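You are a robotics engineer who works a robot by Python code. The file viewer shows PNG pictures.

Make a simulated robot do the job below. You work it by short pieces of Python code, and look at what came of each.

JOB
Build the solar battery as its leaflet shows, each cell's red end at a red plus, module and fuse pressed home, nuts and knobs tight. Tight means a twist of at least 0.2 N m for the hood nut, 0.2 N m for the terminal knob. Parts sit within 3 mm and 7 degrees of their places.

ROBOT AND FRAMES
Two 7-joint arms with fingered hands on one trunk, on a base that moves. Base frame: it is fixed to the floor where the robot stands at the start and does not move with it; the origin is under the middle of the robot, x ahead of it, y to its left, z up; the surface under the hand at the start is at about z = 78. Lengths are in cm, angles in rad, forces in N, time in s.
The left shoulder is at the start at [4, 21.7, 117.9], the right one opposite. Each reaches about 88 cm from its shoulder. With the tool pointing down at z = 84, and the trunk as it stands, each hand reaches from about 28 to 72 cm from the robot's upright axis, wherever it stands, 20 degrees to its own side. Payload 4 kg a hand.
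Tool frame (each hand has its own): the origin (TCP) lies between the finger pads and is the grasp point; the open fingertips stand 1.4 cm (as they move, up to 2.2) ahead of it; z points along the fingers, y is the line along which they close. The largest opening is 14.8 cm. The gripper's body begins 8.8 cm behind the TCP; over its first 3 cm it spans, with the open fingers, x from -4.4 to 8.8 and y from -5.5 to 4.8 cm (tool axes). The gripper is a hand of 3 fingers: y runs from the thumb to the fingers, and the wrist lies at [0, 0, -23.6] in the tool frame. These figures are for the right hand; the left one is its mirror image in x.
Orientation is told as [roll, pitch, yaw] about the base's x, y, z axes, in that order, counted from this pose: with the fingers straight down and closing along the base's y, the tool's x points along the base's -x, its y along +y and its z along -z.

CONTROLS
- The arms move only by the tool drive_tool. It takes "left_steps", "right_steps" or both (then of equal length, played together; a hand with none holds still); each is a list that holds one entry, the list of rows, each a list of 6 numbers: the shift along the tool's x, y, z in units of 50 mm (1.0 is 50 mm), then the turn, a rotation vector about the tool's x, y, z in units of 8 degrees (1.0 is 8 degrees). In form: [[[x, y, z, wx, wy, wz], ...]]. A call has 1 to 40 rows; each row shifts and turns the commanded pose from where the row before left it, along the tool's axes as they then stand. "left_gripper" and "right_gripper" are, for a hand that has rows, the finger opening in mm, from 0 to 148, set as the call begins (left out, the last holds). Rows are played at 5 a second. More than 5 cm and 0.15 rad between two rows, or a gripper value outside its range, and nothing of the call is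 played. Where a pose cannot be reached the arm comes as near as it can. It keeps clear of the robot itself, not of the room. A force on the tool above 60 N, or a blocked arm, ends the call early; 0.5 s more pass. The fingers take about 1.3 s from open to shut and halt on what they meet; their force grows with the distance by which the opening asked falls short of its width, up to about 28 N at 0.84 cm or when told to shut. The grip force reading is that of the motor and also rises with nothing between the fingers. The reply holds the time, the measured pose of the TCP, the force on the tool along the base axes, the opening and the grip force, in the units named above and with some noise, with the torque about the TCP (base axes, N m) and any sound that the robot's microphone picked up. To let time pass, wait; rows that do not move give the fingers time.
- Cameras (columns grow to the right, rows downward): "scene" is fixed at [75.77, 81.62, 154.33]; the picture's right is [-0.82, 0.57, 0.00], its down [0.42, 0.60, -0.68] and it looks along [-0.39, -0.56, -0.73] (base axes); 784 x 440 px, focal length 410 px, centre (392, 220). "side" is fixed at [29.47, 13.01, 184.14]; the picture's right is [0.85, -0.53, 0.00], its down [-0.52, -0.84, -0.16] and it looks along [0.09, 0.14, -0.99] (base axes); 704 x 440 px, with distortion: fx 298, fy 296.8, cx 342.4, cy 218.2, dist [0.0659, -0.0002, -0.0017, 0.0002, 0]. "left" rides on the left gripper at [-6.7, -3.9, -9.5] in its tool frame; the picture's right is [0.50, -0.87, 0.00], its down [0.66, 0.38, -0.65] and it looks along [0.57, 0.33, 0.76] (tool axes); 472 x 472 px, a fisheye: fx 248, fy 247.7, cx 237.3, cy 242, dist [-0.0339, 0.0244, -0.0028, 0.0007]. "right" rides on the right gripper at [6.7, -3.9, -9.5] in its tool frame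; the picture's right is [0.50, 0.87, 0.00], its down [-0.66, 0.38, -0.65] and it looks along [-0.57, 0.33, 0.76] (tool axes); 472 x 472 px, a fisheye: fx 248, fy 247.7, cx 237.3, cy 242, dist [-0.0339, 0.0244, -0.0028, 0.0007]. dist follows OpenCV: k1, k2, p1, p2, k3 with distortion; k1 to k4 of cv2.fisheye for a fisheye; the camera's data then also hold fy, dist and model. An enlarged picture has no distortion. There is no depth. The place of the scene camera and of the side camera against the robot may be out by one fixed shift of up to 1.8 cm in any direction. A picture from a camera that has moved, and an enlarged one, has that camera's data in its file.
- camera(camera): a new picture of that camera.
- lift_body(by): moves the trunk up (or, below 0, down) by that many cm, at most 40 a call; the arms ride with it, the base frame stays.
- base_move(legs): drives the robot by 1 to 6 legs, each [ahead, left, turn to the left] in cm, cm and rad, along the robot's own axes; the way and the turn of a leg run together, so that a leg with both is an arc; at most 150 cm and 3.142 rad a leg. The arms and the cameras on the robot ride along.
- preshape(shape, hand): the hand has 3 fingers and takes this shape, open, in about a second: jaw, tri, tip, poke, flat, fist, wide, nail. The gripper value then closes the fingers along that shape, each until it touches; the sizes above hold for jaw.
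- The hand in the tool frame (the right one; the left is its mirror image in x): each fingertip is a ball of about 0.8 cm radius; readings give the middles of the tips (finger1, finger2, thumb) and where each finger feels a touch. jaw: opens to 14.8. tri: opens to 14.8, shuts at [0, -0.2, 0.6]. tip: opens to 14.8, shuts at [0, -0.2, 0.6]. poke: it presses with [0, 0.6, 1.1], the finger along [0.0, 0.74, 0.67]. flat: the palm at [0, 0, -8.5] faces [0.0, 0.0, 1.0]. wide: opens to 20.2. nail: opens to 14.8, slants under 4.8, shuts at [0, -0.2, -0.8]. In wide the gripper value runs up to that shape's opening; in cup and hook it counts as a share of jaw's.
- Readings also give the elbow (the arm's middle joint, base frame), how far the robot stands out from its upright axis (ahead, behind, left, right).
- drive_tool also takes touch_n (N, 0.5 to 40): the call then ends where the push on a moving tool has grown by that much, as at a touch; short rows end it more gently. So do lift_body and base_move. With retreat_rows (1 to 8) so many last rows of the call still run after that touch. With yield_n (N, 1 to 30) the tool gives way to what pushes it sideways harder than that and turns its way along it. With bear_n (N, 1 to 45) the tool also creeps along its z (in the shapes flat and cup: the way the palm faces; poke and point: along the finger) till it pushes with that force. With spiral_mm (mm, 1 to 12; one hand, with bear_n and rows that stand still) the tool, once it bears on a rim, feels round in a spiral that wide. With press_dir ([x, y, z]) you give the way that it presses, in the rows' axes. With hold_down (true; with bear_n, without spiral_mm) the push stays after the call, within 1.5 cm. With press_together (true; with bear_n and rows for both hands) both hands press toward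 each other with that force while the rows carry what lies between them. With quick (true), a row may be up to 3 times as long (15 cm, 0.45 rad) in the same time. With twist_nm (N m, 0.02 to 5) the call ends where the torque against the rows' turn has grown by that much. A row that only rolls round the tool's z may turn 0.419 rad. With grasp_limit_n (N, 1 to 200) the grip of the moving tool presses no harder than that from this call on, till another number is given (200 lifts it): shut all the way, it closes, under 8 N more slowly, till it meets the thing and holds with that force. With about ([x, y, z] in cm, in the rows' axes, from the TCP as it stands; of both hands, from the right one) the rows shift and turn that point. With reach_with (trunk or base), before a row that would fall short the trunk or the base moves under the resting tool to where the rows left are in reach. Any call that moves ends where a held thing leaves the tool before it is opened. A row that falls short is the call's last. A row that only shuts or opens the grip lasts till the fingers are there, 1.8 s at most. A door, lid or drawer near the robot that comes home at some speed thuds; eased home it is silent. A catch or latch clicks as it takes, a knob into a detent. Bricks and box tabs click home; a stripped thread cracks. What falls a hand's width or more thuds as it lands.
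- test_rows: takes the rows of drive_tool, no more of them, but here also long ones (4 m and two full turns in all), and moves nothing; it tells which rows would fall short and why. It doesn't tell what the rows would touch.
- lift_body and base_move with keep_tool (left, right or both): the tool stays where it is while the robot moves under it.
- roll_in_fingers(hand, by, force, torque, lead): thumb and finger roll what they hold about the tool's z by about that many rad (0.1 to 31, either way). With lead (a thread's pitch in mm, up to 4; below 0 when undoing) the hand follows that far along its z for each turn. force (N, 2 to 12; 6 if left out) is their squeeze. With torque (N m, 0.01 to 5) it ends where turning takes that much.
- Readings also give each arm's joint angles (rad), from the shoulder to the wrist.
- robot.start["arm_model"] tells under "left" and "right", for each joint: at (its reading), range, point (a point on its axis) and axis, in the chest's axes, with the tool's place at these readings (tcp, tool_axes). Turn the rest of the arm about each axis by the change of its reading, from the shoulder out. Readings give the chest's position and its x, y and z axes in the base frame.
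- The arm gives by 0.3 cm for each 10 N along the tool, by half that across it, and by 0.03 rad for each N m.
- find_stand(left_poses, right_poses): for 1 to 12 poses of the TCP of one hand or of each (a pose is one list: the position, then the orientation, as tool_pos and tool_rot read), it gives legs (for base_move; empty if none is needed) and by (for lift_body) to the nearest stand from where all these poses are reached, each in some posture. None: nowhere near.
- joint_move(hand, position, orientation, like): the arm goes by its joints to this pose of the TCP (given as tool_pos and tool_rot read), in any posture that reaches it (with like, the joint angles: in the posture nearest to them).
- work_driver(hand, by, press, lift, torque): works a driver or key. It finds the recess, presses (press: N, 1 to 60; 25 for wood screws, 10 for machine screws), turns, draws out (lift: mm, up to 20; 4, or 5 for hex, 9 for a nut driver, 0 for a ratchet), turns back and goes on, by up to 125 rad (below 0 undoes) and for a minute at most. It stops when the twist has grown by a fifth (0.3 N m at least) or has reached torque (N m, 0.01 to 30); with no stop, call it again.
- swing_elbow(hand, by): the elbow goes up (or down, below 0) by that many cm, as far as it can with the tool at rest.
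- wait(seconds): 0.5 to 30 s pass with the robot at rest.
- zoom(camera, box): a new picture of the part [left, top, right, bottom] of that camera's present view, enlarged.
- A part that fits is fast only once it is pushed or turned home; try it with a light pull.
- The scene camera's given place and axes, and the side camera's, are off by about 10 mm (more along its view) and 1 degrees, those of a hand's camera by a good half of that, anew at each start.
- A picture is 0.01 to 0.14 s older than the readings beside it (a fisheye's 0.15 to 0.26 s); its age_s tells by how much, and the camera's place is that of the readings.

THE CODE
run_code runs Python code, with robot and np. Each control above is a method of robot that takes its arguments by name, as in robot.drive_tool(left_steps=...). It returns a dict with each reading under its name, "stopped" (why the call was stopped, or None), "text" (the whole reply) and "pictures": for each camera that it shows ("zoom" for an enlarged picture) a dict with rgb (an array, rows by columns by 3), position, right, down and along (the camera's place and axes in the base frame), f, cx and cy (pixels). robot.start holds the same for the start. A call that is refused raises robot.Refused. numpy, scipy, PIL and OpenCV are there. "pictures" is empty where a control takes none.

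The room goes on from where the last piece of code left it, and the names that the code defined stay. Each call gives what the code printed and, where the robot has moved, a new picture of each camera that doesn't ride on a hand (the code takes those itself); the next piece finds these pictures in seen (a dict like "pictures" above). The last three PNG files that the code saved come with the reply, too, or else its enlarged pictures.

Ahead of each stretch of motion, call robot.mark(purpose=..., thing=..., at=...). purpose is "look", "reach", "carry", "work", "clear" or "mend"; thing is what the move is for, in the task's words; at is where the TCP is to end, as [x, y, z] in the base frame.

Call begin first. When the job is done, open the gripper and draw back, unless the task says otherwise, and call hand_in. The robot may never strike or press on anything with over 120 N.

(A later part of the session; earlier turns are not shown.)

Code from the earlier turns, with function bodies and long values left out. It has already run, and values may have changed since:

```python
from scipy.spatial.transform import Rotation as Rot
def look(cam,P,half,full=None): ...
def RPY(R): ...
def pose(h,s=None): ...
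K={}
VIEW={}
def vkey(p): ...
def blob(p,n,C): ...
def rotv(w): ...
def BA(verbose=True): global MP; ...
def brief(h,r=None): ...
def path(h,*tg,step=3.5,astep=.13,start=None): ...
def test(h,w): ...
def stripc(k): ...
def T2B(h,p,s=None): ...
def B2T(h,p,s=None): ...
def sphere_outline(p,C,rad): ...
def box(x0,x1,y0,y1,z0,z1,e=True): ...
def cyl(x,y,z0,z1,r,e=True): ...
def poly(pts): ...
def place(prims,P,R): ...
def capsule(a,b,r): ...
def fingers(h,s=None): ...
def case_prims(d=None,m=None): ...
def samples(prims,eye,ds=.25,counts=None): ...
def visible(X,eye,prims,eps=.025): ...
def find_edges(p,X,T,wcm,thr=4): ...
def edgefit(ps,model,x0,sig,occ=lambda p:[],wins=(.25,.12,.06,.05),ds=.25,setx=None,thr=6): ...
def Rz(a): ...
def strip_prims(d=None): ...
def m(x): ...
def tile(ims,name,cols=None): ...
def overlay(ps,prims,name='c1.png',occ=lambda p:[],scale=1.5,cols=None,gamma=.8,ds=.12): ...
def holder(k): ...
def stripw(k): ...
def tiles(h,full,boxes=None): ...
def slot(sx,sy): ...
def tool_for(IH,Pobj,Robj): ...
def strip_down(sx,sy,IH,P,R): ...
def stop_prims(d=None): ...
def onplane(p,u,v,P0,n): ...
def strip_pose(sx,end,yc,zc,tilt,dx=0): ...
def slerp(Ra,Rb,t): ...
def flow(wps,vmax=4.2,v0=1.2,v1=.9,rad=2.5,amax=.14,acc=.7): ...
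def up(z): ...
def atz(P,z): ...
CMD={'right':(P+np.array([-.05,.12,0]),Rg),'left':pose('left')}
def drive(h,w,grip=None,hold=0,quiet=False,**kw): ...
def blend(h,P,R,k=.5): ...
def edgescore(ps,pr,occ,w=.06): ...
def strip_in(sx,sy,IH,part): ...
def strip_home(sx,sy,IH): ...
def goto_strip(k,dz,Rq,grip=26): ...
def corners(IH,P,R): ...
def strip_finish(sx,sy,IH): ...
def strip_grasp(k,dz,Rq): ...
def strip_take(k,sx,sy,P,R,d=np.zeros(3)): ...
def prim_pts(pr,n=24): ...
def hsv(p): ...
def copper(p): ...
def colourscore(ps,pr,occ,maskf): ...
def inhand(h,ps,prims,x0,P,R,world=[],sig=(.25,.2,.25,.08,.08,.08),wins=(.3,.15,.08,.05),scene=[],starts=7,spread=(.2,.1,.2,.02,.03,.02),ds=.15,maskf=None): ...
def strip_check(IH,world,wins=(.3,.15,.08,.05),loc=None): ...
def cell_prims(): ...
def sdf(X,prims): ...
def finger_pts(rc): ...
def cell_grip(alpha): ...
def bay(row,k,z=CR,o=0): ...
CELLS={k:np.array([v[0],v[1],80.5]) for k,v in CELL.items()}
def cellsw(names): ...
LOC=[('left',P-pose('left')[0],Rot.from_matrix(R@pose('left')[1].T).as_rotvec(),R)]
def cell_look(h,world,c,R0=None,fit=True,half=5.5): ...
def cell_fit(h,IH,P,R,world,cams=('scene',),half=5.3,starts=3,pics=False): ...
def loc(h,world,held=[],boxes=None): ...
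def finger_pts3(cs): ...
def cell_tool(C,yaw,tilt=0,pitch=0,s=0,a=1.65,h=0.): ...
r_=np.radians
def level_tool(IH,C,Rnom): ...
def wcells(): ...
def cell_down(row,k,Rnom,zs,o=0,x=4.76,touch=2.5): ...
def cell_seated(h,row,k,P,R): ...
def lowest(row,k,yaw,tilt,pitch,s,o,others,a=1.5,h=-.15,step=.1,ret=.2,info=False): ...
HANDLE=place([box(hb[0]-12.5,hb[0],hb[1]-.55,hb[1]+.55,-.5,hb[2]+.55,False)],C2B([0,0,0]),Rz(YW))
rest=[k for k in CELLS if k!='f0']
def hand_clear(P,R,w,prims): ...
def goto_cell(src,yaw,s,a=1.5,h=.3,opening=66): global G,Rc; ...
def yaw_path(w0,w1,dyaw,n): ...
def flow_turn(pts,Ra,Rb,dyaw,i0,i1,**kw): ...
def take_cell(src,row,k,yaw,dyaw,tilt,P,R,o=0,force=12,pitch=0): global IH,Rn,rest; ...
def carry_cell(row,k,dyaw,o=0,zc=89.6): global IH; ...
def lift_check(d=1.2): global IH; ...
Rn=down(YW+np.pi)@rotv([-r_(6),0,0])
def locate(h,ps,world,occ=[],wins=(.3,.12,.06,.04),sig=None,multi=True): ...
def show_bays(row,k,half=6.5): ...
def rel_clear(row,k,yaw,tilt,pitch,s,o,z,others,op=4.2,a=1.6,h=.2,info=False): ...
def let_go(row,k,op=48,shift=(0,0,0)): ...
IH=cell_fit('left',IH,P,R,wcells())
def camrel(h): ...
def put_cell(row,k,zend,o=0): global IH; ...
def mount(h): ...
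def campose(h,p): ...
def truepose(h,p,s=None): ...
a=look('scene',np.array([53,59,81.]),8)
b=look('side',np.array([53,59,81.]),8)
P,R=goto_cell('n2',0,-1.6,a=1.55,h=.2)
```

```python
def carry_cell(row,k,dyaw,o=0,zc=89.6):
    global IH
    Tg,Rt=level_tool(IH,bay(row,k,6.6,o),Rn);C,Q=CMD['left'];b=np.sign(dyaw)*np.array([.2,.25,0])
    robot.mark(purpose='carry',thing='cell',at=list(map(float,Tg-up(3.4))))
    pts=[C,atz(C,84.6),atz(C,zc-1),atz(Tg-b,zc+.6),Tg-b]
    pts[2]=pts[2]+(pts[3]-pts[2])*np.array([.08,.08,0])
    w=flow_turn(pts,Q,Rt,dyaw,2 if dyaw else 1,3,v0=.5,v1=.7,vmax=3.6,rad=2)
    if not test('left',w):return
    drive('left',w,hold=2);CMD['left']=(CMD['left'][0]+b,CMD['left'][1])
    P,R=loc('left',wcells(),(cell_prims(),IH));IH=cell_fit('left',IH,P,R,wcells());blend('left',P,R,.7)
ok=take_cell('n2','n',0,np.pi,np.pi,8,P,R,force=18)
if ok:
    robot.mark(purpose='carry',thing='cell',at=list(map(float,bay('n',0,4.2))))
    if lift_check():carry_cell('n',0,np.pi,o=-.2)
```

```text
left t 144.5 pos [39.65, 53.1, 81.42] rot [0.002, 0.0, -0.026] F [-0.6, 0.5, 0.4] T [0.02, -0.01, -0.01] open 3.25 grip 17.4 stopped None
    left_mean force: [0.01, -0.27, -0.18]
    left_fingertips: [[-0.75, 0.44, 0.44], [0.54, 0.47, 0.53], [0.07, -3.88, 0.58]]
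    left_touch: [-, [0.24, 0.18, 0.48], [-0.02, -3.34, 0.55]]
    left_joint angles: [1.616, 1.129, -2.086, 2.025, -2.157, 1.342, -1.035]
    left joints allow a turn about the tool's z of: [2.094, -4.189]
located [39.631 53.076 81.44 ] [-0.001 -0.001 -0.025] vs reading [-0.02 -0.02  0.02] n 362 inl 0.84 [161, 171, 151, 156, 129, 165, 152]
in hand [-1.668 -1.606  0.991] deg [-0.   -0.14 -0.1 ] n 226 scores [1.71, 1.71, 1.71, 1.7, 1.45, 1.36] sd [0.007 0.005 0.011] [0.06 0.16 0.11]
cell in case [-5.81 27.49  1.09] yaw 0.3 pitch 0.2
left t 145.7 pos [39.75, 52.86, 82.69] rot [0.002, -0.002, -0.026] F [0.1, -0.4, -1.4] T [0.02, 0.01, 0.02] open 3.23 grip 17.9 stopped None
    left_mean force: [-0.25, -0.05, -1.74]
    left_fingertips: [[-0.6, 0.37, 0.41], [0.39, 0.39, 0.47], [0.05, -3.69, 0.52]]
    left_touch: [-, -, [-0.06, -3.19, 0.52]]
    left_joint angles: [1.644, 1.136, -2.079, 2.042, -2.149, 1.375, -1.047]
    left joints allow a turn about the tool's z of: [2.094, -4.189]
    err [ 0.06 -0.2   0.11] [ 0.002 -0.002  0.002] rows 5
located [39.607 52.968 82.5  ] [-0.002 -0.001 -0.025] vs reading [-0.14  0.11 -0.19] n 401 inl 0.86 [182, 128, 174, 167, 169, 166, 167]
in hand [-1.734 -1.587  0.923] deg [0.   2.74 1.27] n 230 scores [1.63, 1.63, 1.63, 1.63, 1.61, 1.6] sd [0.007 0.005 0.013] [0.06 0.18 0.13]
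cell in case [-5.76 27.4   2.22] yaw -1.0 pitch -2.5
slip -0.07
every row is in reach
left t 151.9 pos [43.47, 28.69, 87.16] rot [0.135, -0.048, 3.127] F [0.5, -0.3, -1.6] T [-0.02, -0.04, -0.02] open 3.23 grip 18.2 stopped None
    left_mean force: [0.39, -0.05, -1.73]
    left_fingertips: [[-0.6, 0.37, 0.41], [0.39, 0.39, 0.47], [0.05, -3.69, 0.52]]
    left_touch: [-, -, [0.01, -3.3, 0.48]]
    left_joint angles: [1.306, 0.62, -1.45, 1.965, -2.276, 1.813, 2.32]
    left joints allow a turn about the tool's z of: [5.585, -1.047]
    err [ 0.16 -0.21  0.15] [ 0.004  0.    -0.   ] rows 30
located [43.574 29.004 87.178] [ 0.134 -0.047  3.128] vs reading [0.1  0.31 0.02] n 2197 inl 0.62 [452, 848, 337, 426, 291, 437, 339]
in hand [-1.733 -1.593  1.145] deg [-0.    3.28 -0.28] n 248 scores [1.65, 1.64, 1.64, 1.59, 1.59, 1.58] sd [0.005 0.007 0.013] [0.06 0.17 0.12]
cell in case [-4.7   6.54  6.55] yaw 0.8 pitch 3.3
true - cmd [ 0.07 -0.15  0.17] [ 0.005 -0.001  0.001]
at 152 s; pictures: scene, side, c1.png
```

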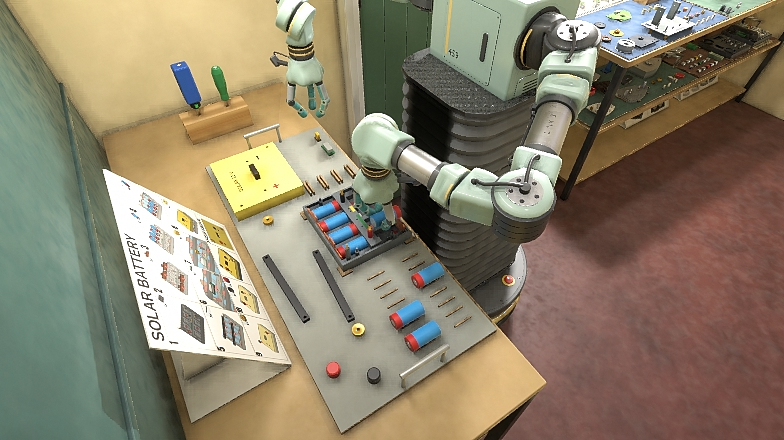

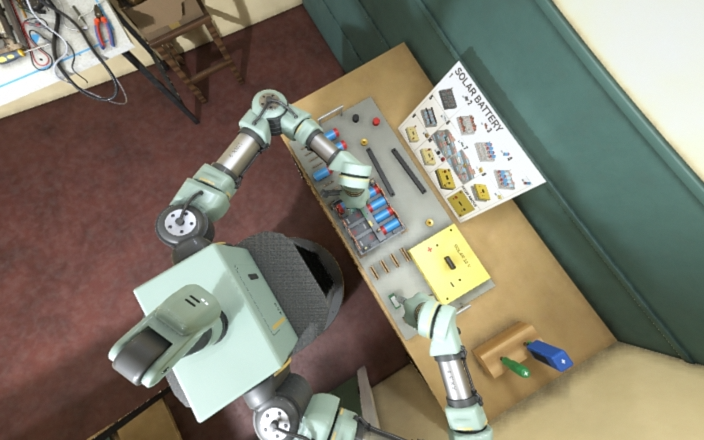

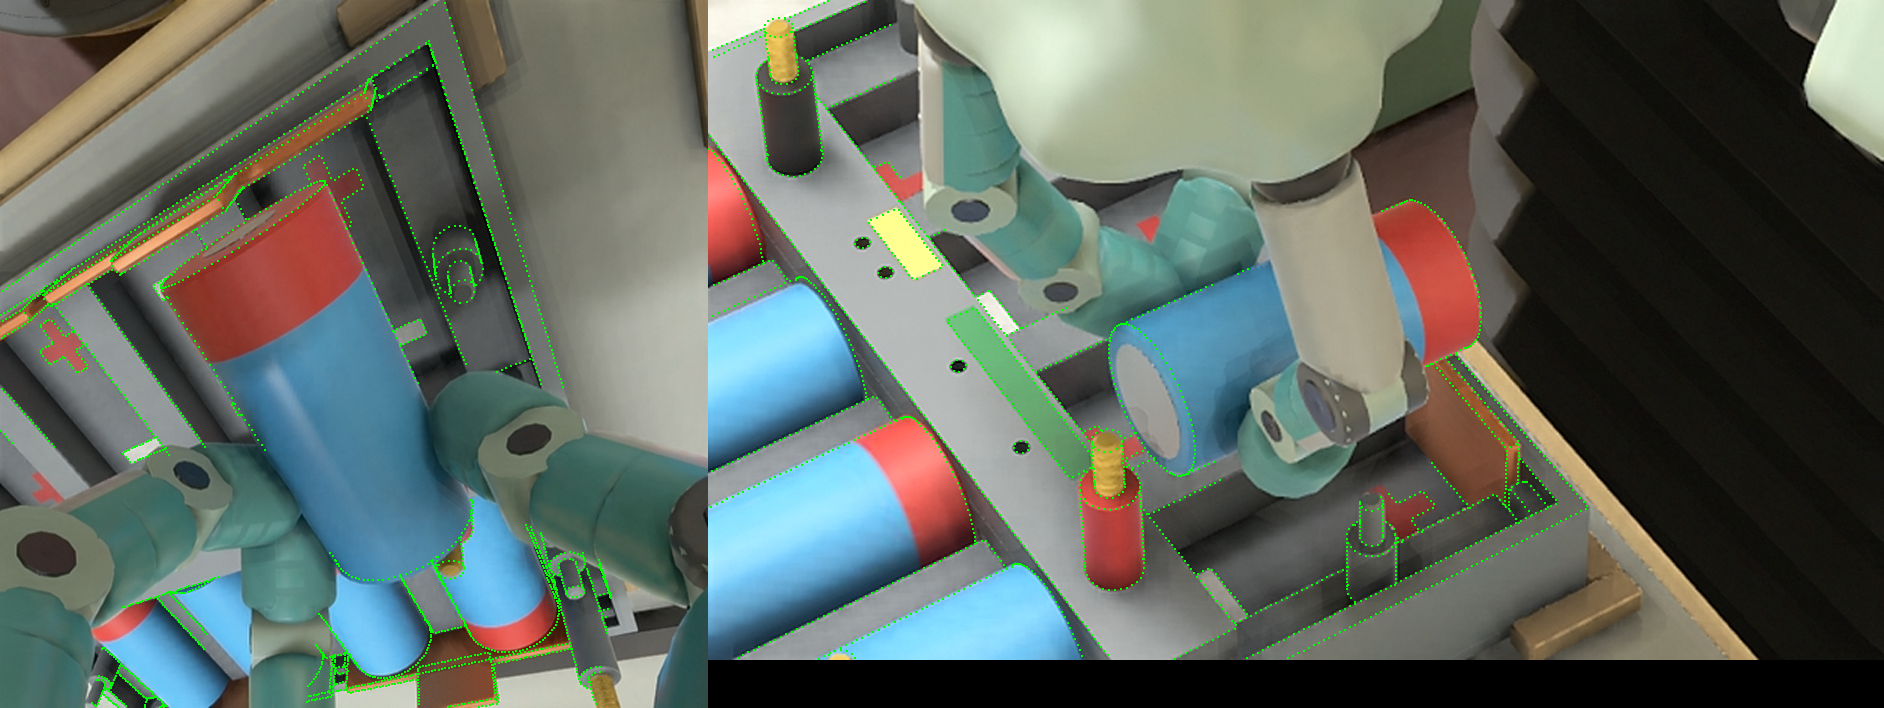

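```python
ok=put_cell('n',0,3.15,-.2);print(ok)
```

```text
left t 154.2 pos [43.45, 28.83, 83.64] rot [0.137, -0.098, 3.119] F [0.2, 0.1, -0.6] T [0.02, -0.02, -0.02] open 3.23 grip 17.8 stopped None
    left_fingertips: [[-0.6, 0.37, 0.41], [0.39, 0.39, 0.47], [0.05, -3.69, 0.52]]
    left_touch: [-, -, [0.0, -3.22, 0.52]]
    left_joint angles: [1.246, 0.606, -1.47, 1.887, -2.265, 1.772, 2.267]
    left joints allow a turn about the tool's z of: [5.411, -1.222]
    err [-0.12 -0.32 -0.04] [ 0.002 -0.006  0.004] rows 7
located [43.351 29.105 83.683] [ 0.137 -0.091  3.122] vs reading [-0.1   0.28  0.04] n 1402 inl 0.62 [300, 465, 293, 358, 298, 338, 316]
in hand [-1.744 -1.606  1.036] deg [0.   0.65 0.29] n 167 scores [1.63, 1.61, 1.61, 1.61, 1.57, 1.56] sd [0.009 0.006 0.013] [0.06 0.26 0.14]
cell in case [-4.97  6.67  3.24] yaw 0.2 pitch 1.4
true - cmd [-0.22 -0.05  0.  ] [ 0.002 -0.013  0.007]
off [-0.21 -0.04  0.09]
  tip [-3.74  4.81  4.02]
  tip [-2.76  4.79  3.88]
  tip [-3.18  8.82  3.3 ]
cam in tool [-6.979 -3.721 -9.507] [0.566 0.329 0.756]
False
at 154 s; pictures: scene, side, c1.png
```

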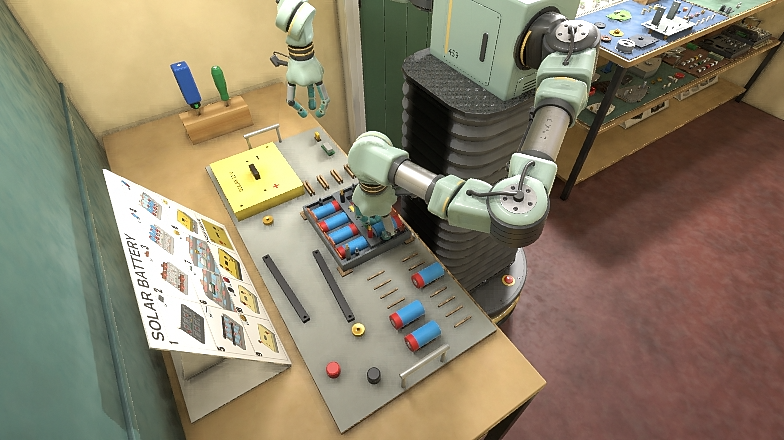

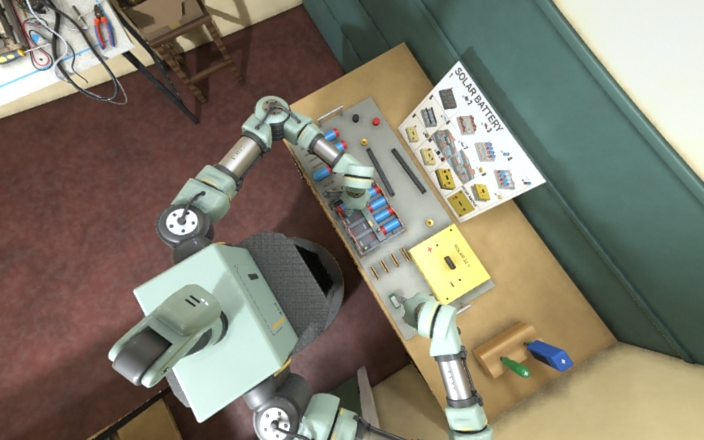

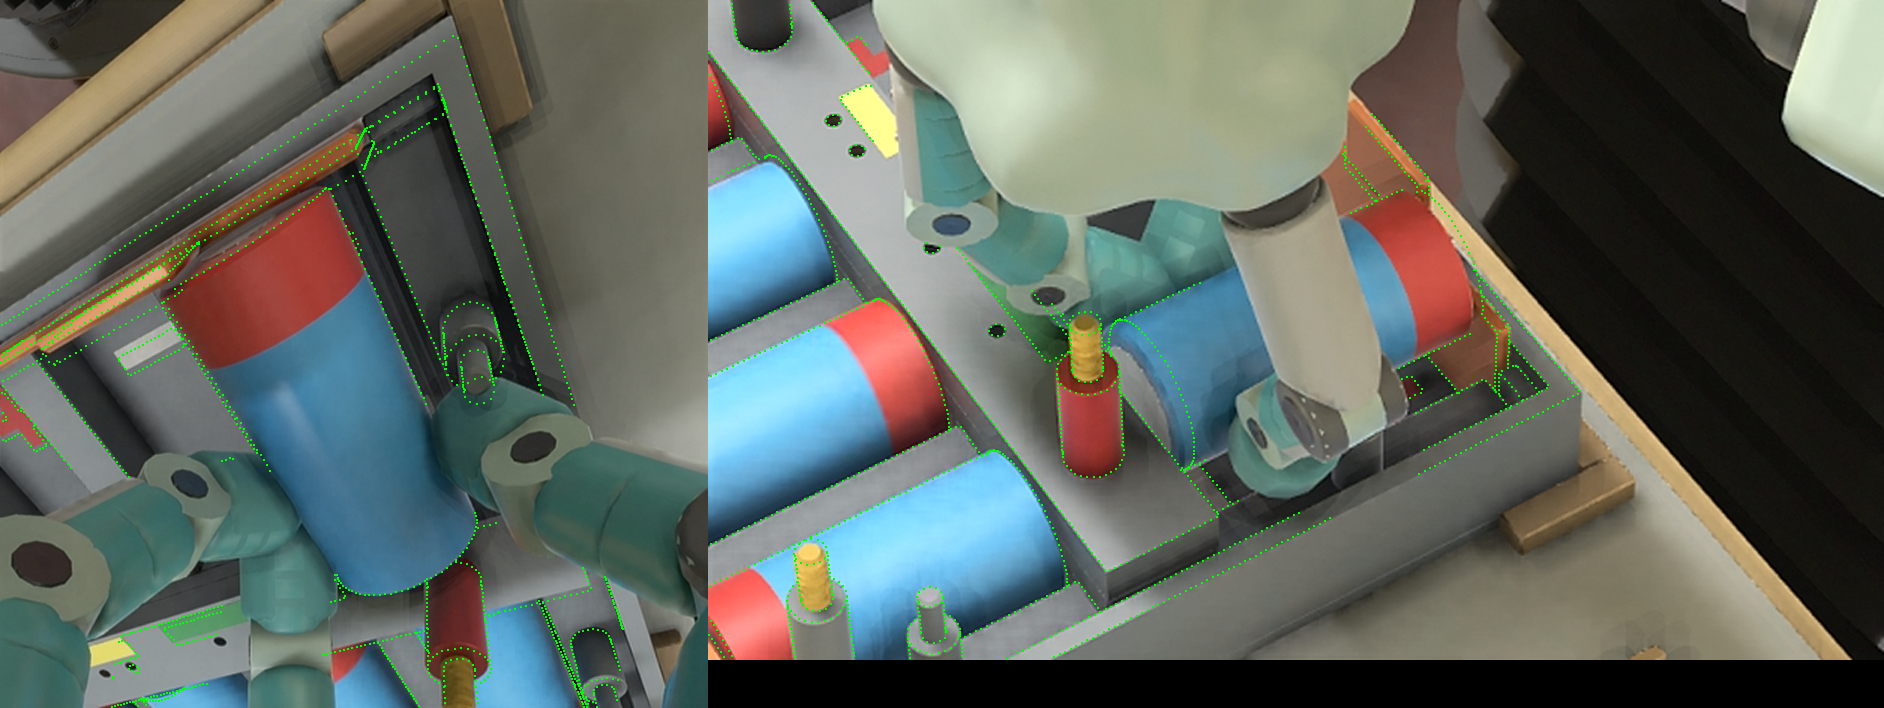

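```python
P,R=let_go('n',0,46,(0,.1,0))
```

```text
left t 156.6 pos [43.5, 28.98, 85.34] rot [0.137, -0.098, 3.119] F [-0.6, 0.1, -0.4] T [0.02, 0.0, 0.01] open 4.5 grip 0.0 stopped None
    left_fingertips: [[-2.61, 1.46, 0.65], [2.71, 1.54, 0.62], [-0.01, -3.06, 0.66]]
    left_joint angles: [1.276, 0.611, -1.459, 1.899, -2.246, 1.799, 2.262]
    left joints allow a turn about the tool's z of: [5.411, -1.222]
    err [ 0.08 -0.24 -0.04] [ 0.001  0.003 -0.001] rows 6
located [43.613 29.223 85.181] [ 0.137 -0.099  3.119] vs reading [ 0.11  0.24 -0.16] n 2520 inl 0.68 [567, 986, 368, 483, 541, 525, 492]
at 157 s; pictures: scene, side, c1.png
```

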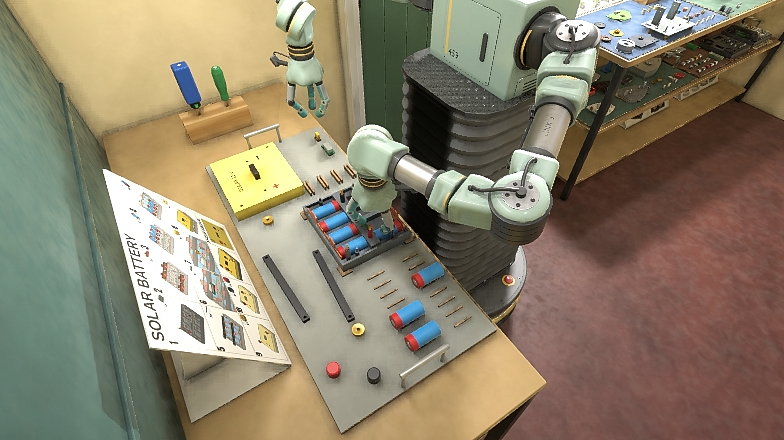

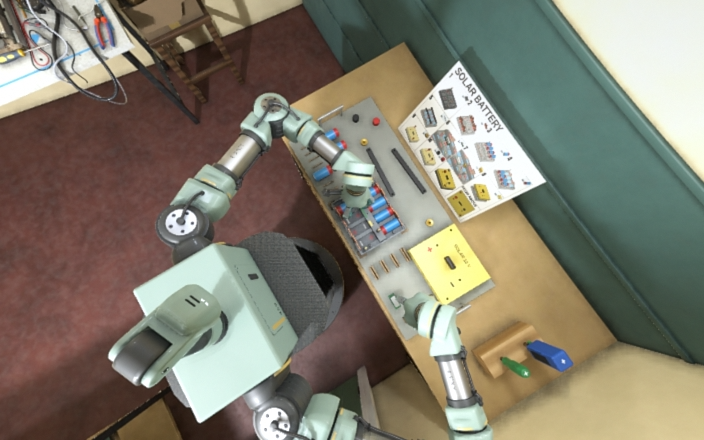

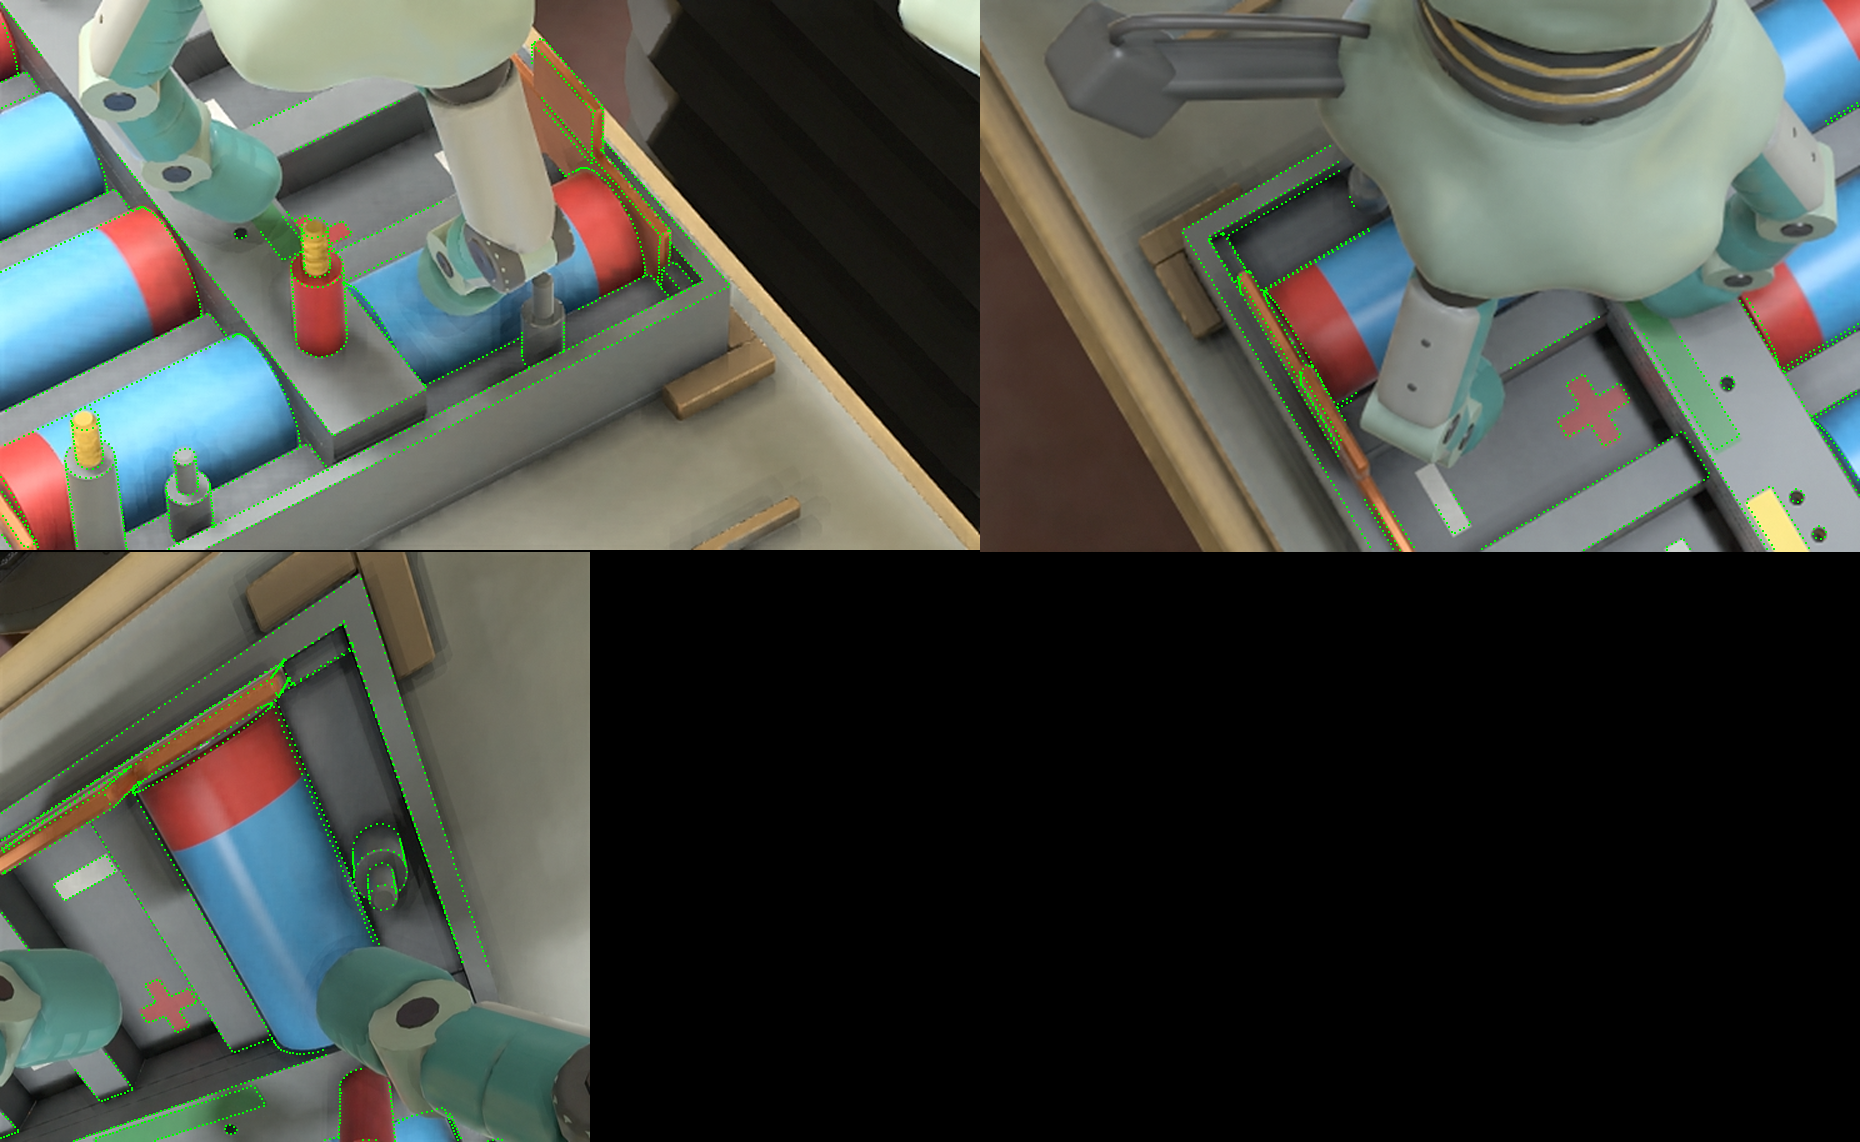

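```python
def locate(h,ps,world,occ=[],wins=(.3,.12,.06,.04),sig=None,multi=True):
    vk=ps[0].get('vk') or vkey(ps[0])
    def setx(x):VIEW[vk]=np.array(x)
    fo=fingers(h)+occ;sig=sig if sig is not None else [.15,.15,.15,.003,.003,.003];res=[]
    def run(starts):
        for d in starts:
            x,info=edgefit(ps,lambda x:world,np.r_[d,0,0,0],sig,occ=lambda p:fo,setx=setx,wins=wins[:2],ds=.5)
            res.append((info['n']*info['inl'],x))
    run([np.zeros(3)]+([np.array(d)*.25 for d in((1,0,0),(-1,0,0),(0,1,0),(0,-1,0),(0,0,1),(0,0,-1))] if multi else []))
    if multi:
        b=max(res,key=lambda a:a[0])[1][:3]
        run([b+np.array(d)*.17 for d in((1,1,0),(-1,1,0),(1,-1,0),(-1,-1,0))]+[np.array(d)*.25 for d in((1,1,1),(1,-1,-1),(-1,1,-1),(-1,-1,1))])
    best=max(res,key=lambda a:a[0])[1]
    x,info=edgefit(ps,lambda x:world,best,sig,occ=lambda p:fo,setx=setx,wins=wins[1:])
    P,R=truepose(h,ps[0]);print('located',P.round(3),RPY(R).round(4),'vs reading',(P-pose(h)[0]).round(2),'n',info['n'],'inl',info['inl'],sorted([int(a[0]) for a in res])[::-1][:6])
    LOC.append((h,P-pose(h)[0],Rot.from_matrix(R@pose(h)[1].T).as_rotvec(),R,P))
    return P,R
blend('left',P,R,.5)
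P,R=goto_cell('f2',np.pi,0,a=1.55,h=.15)
```

```text
true - cmd [ 0.19  0.   -0.2 ] [ 0.001  0.004 -0.001]
clear of others 0.03 of it 0.33
every row is in reach
left t 159.7 pos [50.45, 49.67, 81.2] rot [0.003, -0.007, 3.111] F [-0.5, 0.1, -0.1] T [0.01, 0.01, -0.01] open 6.47 grip 0.0 stopped None
    left_fingertips: [[-3.45, 2.04, 0.65], [3.49, 1.91, 0.64], [0.0, -4.17, 0.62]]
    left_joint angles: [1.279, 0.894, -1.536, 1.632, -2.267, 1.667, 1.791]
    left joints allow a turn about the tool's z of: [4.887, -1.571]
    err [ 0.04 -0.   -0.13] [-0.003  0.007 -0.002] rows 9
located [50.508 49.768 81.327] [-0.001 -0.01   3.111] vs reading [0.06 0.1  0.13] n 511 inl 0.79 [231, 228, 228, 227, 221, 203]
true - cmd [ 0.1  0.1 -0. ] [ 0.001  0.01  -0.003]
cell in tool [-0.094 -1.448  0.83 ] aim [-0.   -1.55  0.83]
at 160 s; pictures: scene, side, c1.png
```

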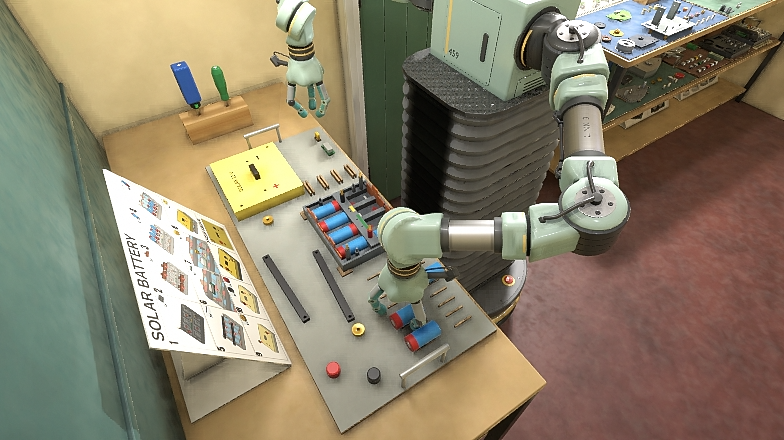

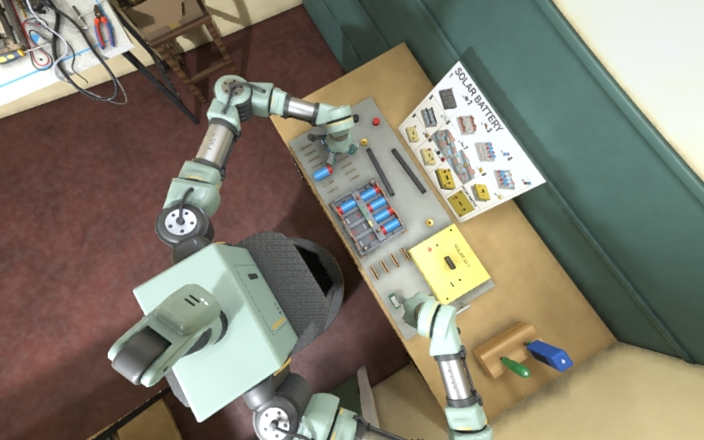

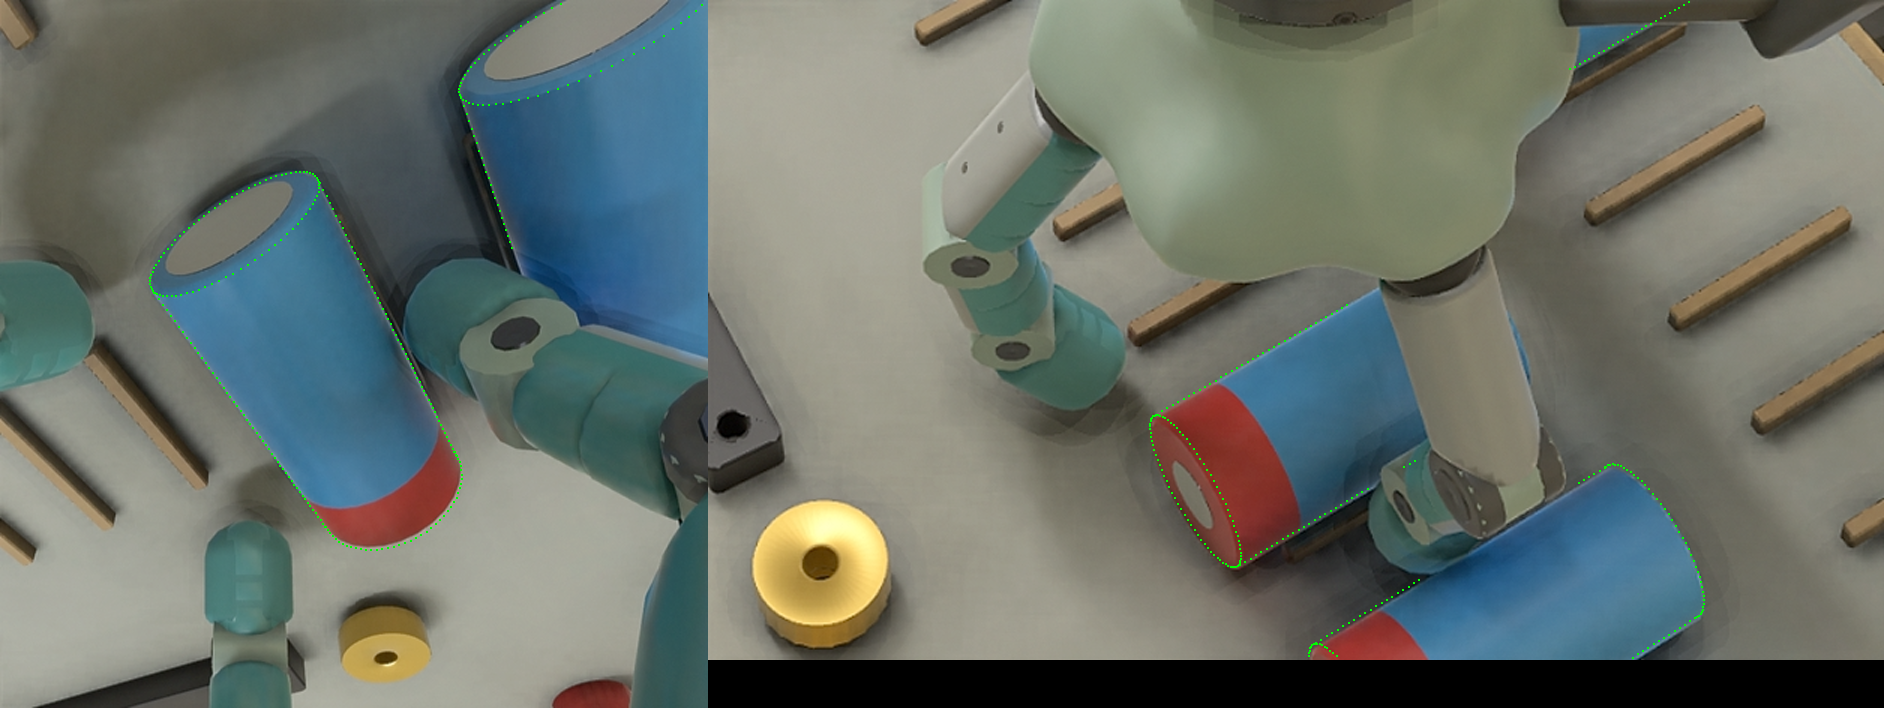

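```python
K['f2_nut']=look('left',np.array([60.3,48.2,79.6]),3);K['f2_knB']=look('left',np.array([62.7,57.8,80]),3);K['f2_knR']=look('left',np.array([68.4,52.6,80]),3)
ok=take_cell('f2','n',2,0,-np.pi,4,P,R,force=16)
if ok:
    robot.mark(purpose='carry',thing='cell',at=list(map(float,bay('n',2,3.8))))
    if lift_check():carry_cell('n',2,-np.pi,o=0)
```

```text
left t 162.3 pos [50.35, 49.5, 81.19] rot [0.006, 0.001, 3.11] F [0.4, 0.3, -0.1] T [-0.02, 0.01, 0.0] open 3.14 grip 15.8 stopped None
    left_mean force: [0.15, 0.19, 0.05]
    left_fingertips: [[-0.58, 0.34, 0.52], [0.49, 0.37, 0.48], [0.05, -3.79, 0.63]]
    left_touch: [-, -, [-0.02, -3.34, 0.63]]
    left_joint angles: [1.272, 0.899, -1.531, 1.641, -2.267, 1.656, 1.799]
    left joints allow a turn about the tool's z of: [4.887, -1.571]
located [50.414 49.642 81.155] [0.004 0.001 3.111] vs reading [ 0.06  0.14 -0.03] n 290 inl 0.84 [129, 127, 127, 126, 125, 124]
in hand [-0.03  -1.626  0.664] deg [-0.   -0.52 -0.2 ] n 223 scores [1.72, 1.72, 1.72, 1.72, 1.72, 1.66] sd [0.007 0.005 0.012] [0.06 0.19 0.11]
cell in case [ 3.37 27.58  1.13] yaw 0.1 pitch -0.5
left t 163.4 pos [50.04, 49.46, 82.36] rot [0.006, 0.001, 3.11] F [0.8, 0.7, -1.7] T [-0.02, 0.0, -0.02] open 3.08 grip 15.6 stopped None
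    left_mean force: [-0.05, 0.23, -1.24]
    left_fingertips: [[-0.58, 0.34, 0.52], [0.49, 0.37, 0.48], [0.05, -3.79, 0.63]]
    left_touch: [-, -, [0.0, -3.35, 0.6]]
    left_joint angles: [1.297, 0.909, -1.531, 1.663, -2.264, 1.682, 1.796]
    left joints allow a turn about the tool's z of: [4.887, -1.571]
    err [-0.37 -0.21 -0.17] [-0.006 -0.001 -0.003] rows 5
located [50.255 49.743 82.157] [0.003 0.003 3.112] vs reading [ 0.22  0.28 -0.2 ] n 344 inl 0.78 [154, 153, 152, 148, 139, 95]
in hand [-0.062 -1.615  0.593] deg [ 0.   -0.74  1.32] n 232 scores [1.67, 1.67, 1.67, 1.67, 1.67, 1.6] sd [0.006 0.005 0.011] [0.06 0.18 0.11]
cell in case [ 3.18 27.67  2.2 ] yaw -1.2 pitch -1.1
slip -0.07
every row is in reach
left t 170.0 pos [41.31, 23.09, 86.78] rot [0.065, 0.022, -0.011] F [0.2, 0.4, -1.2] T [0.02, -0.02, 0.0] open 3.08 grip 16.4 stopped None
    left_mean force: [0.21, -0.1, -1.48]
    left_fingertips: [[-0.58, 0.34, 0.52], [0.49, 0.37, 0.48], [0.05, -3.79, 0.63]]
    left_touch: [-, -, [0.08, -3.3, 0.61]]
    left_joint angles: [1.648, 0.319, -1.906, 1.939, -2.059, 1.571, -0.435]
    left joints allow a turn about the tool's z of: [2.618, -4.014]
    err [-0.35 -0.34  0.11] [-0.005  0.002 -0.004] rows 30
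located [41.399 23.111 86.691] [ 0.062  0.022 -0.01 ] vs reading [ 0.09  0.02 -0.09] n 2790 inl 0.72 [1293, 1278, 1268, 1268, 1261, 1260]
in hand [-0.088 -1.644  0.572] deg [-0.    0.08 -0.46] n 218 scores [1.74, 1.73, 1.73, 1.72, 1.71, 1.7] sd [0.007 0.005 0.01 ] [0.06 0.18 0.11]
cell in case [-4.8  -2.41  6.66] yaw 0.3 pitch -0.1
true - cmd [-0.06 -0.07  0.03] [-0.008  0.002 -0.002]
at 170 s; pictures: scene, side, c1.png
```

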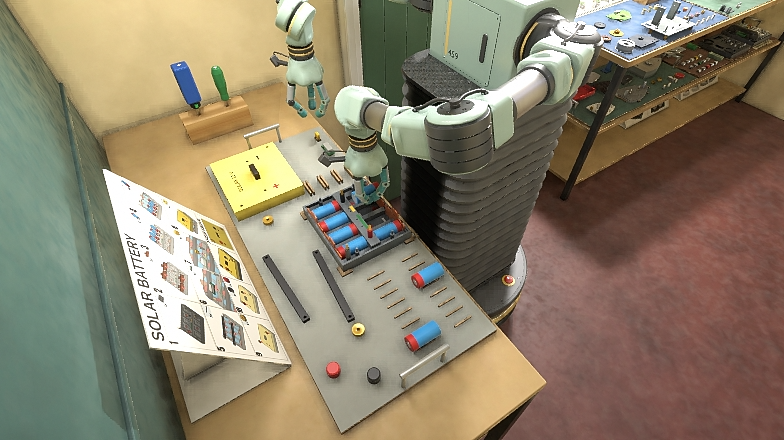

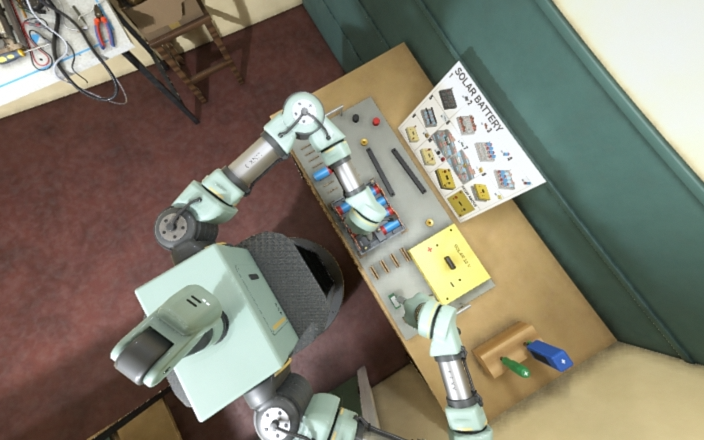

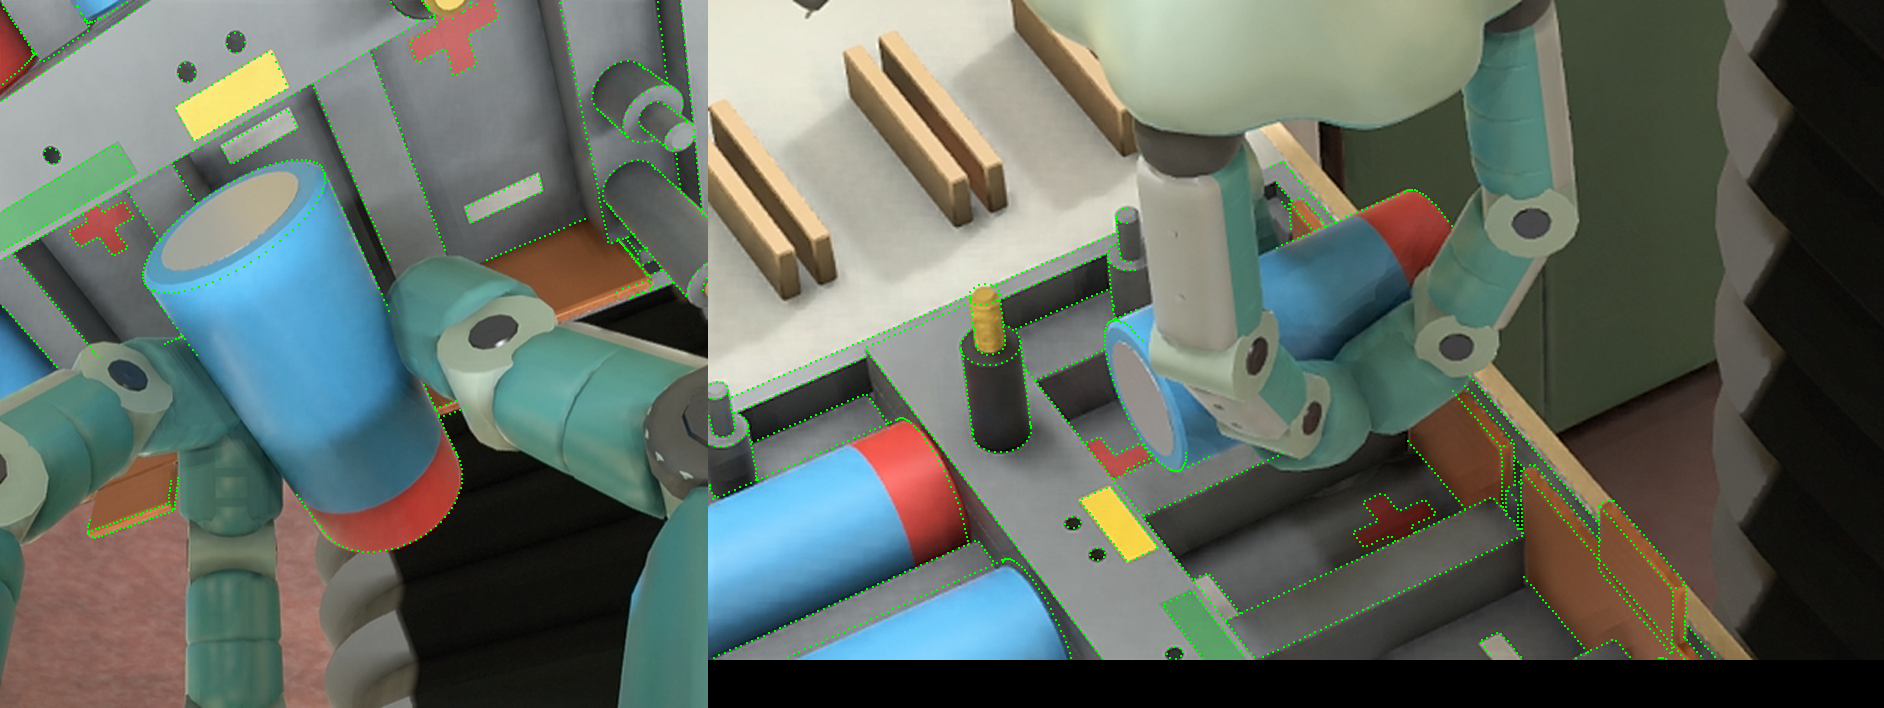

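```python
ok=put_cell('n',2,2.9,0);print(ok)
if ok:P,R=let_go('n',2,44,(0,-.3,0))
```

```text
left t 172.3 pos [41.52, 23.35, 82.95] rot [0.073, 0.018, -0.01] F [0.1, 0.3, -1.8] T [0.0, -0.02, 0.0] open 3.08 grip 15.5 stopped None
    left_fingertips: [[-0.58, 0.34, 0.52], [0.49, 0.37, 0.48], [0.05, -3.79, 0.63]]
    left_touch: [-, -, [0.02, -3.33, 0.67]]
    left_joint angles: [1.58, 0.305, -1.95, 1.904, -2.121, 1.529, -0.414]
    left joints allow a turn about the tool's z of: [2.618, -4.014]
    err [0.07 0.14 0.  ] [ 0.003 -0.002  0.005] rows 8
located [41.528 23.312 82.918] [ 0.071  0.018 -0.01 ] vs reading [ 0.01 -0.04 -0.03] n 1840 inl 0.8 [886, 884, 882, 875, 872, 870]
in hand [-0.124 -1.631  0.593] deg [-0.    1.5   0.27] n 167 scores [1.75, 1.75, 1.75, 1.74, 1.74, 1.71] sd [0.013 0.006 0.013] [0.06 0.2  0.13]
cell in case [-4.64 -2.19  2.85] yaw 0.1 pitch -1.5
true - cmd [ 0.08  0.1  -0.03] [ 0.001 -0.001  0.005]
off [ 0.12  0.12 -0.05]
  tip [-4.21 -0.22  3.05]
  tip [-5.28 -0.21  3.12]
  tip [-4.78 -4.34  2.66]
cam in tool [-6.661 -3.869 -9.509] [0.567 0.327 0.756]
True
left t 174.1 pos [41.46, 22.99, 84.66] rot [0.071, 0.017, -0.01] F [0.0, -1.2, 0.3] T [-0.02, 0.03, -0.02] open 4.34 grip 0.1 stopped None
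    left_fingertips: [[-2.59, 1.59, 0.58], [2.59, 1.48, 0.65], [-0.01, -2.98, 0.57]]
    left_joint angles: [1.611, 0.302, -1.93, 1.916, -2.094, 1.55, -0.419]
    left joints allow a turn about the tool's z of: [2.618, -4.014]
    err [-0.04  0.01  0.03] [ 0.    -0.002  0.002] rows 6
located [41.521 22.924 84.533] [ 0.071  0.018 -0.01 ] vs reading [ 0.06 -0.07 -0.13] n 2454 inl 0.73 [1073, 1066, 1066, 1061, 1054, 1050]
at 174 s; pictures: scene, side, c1.png
```

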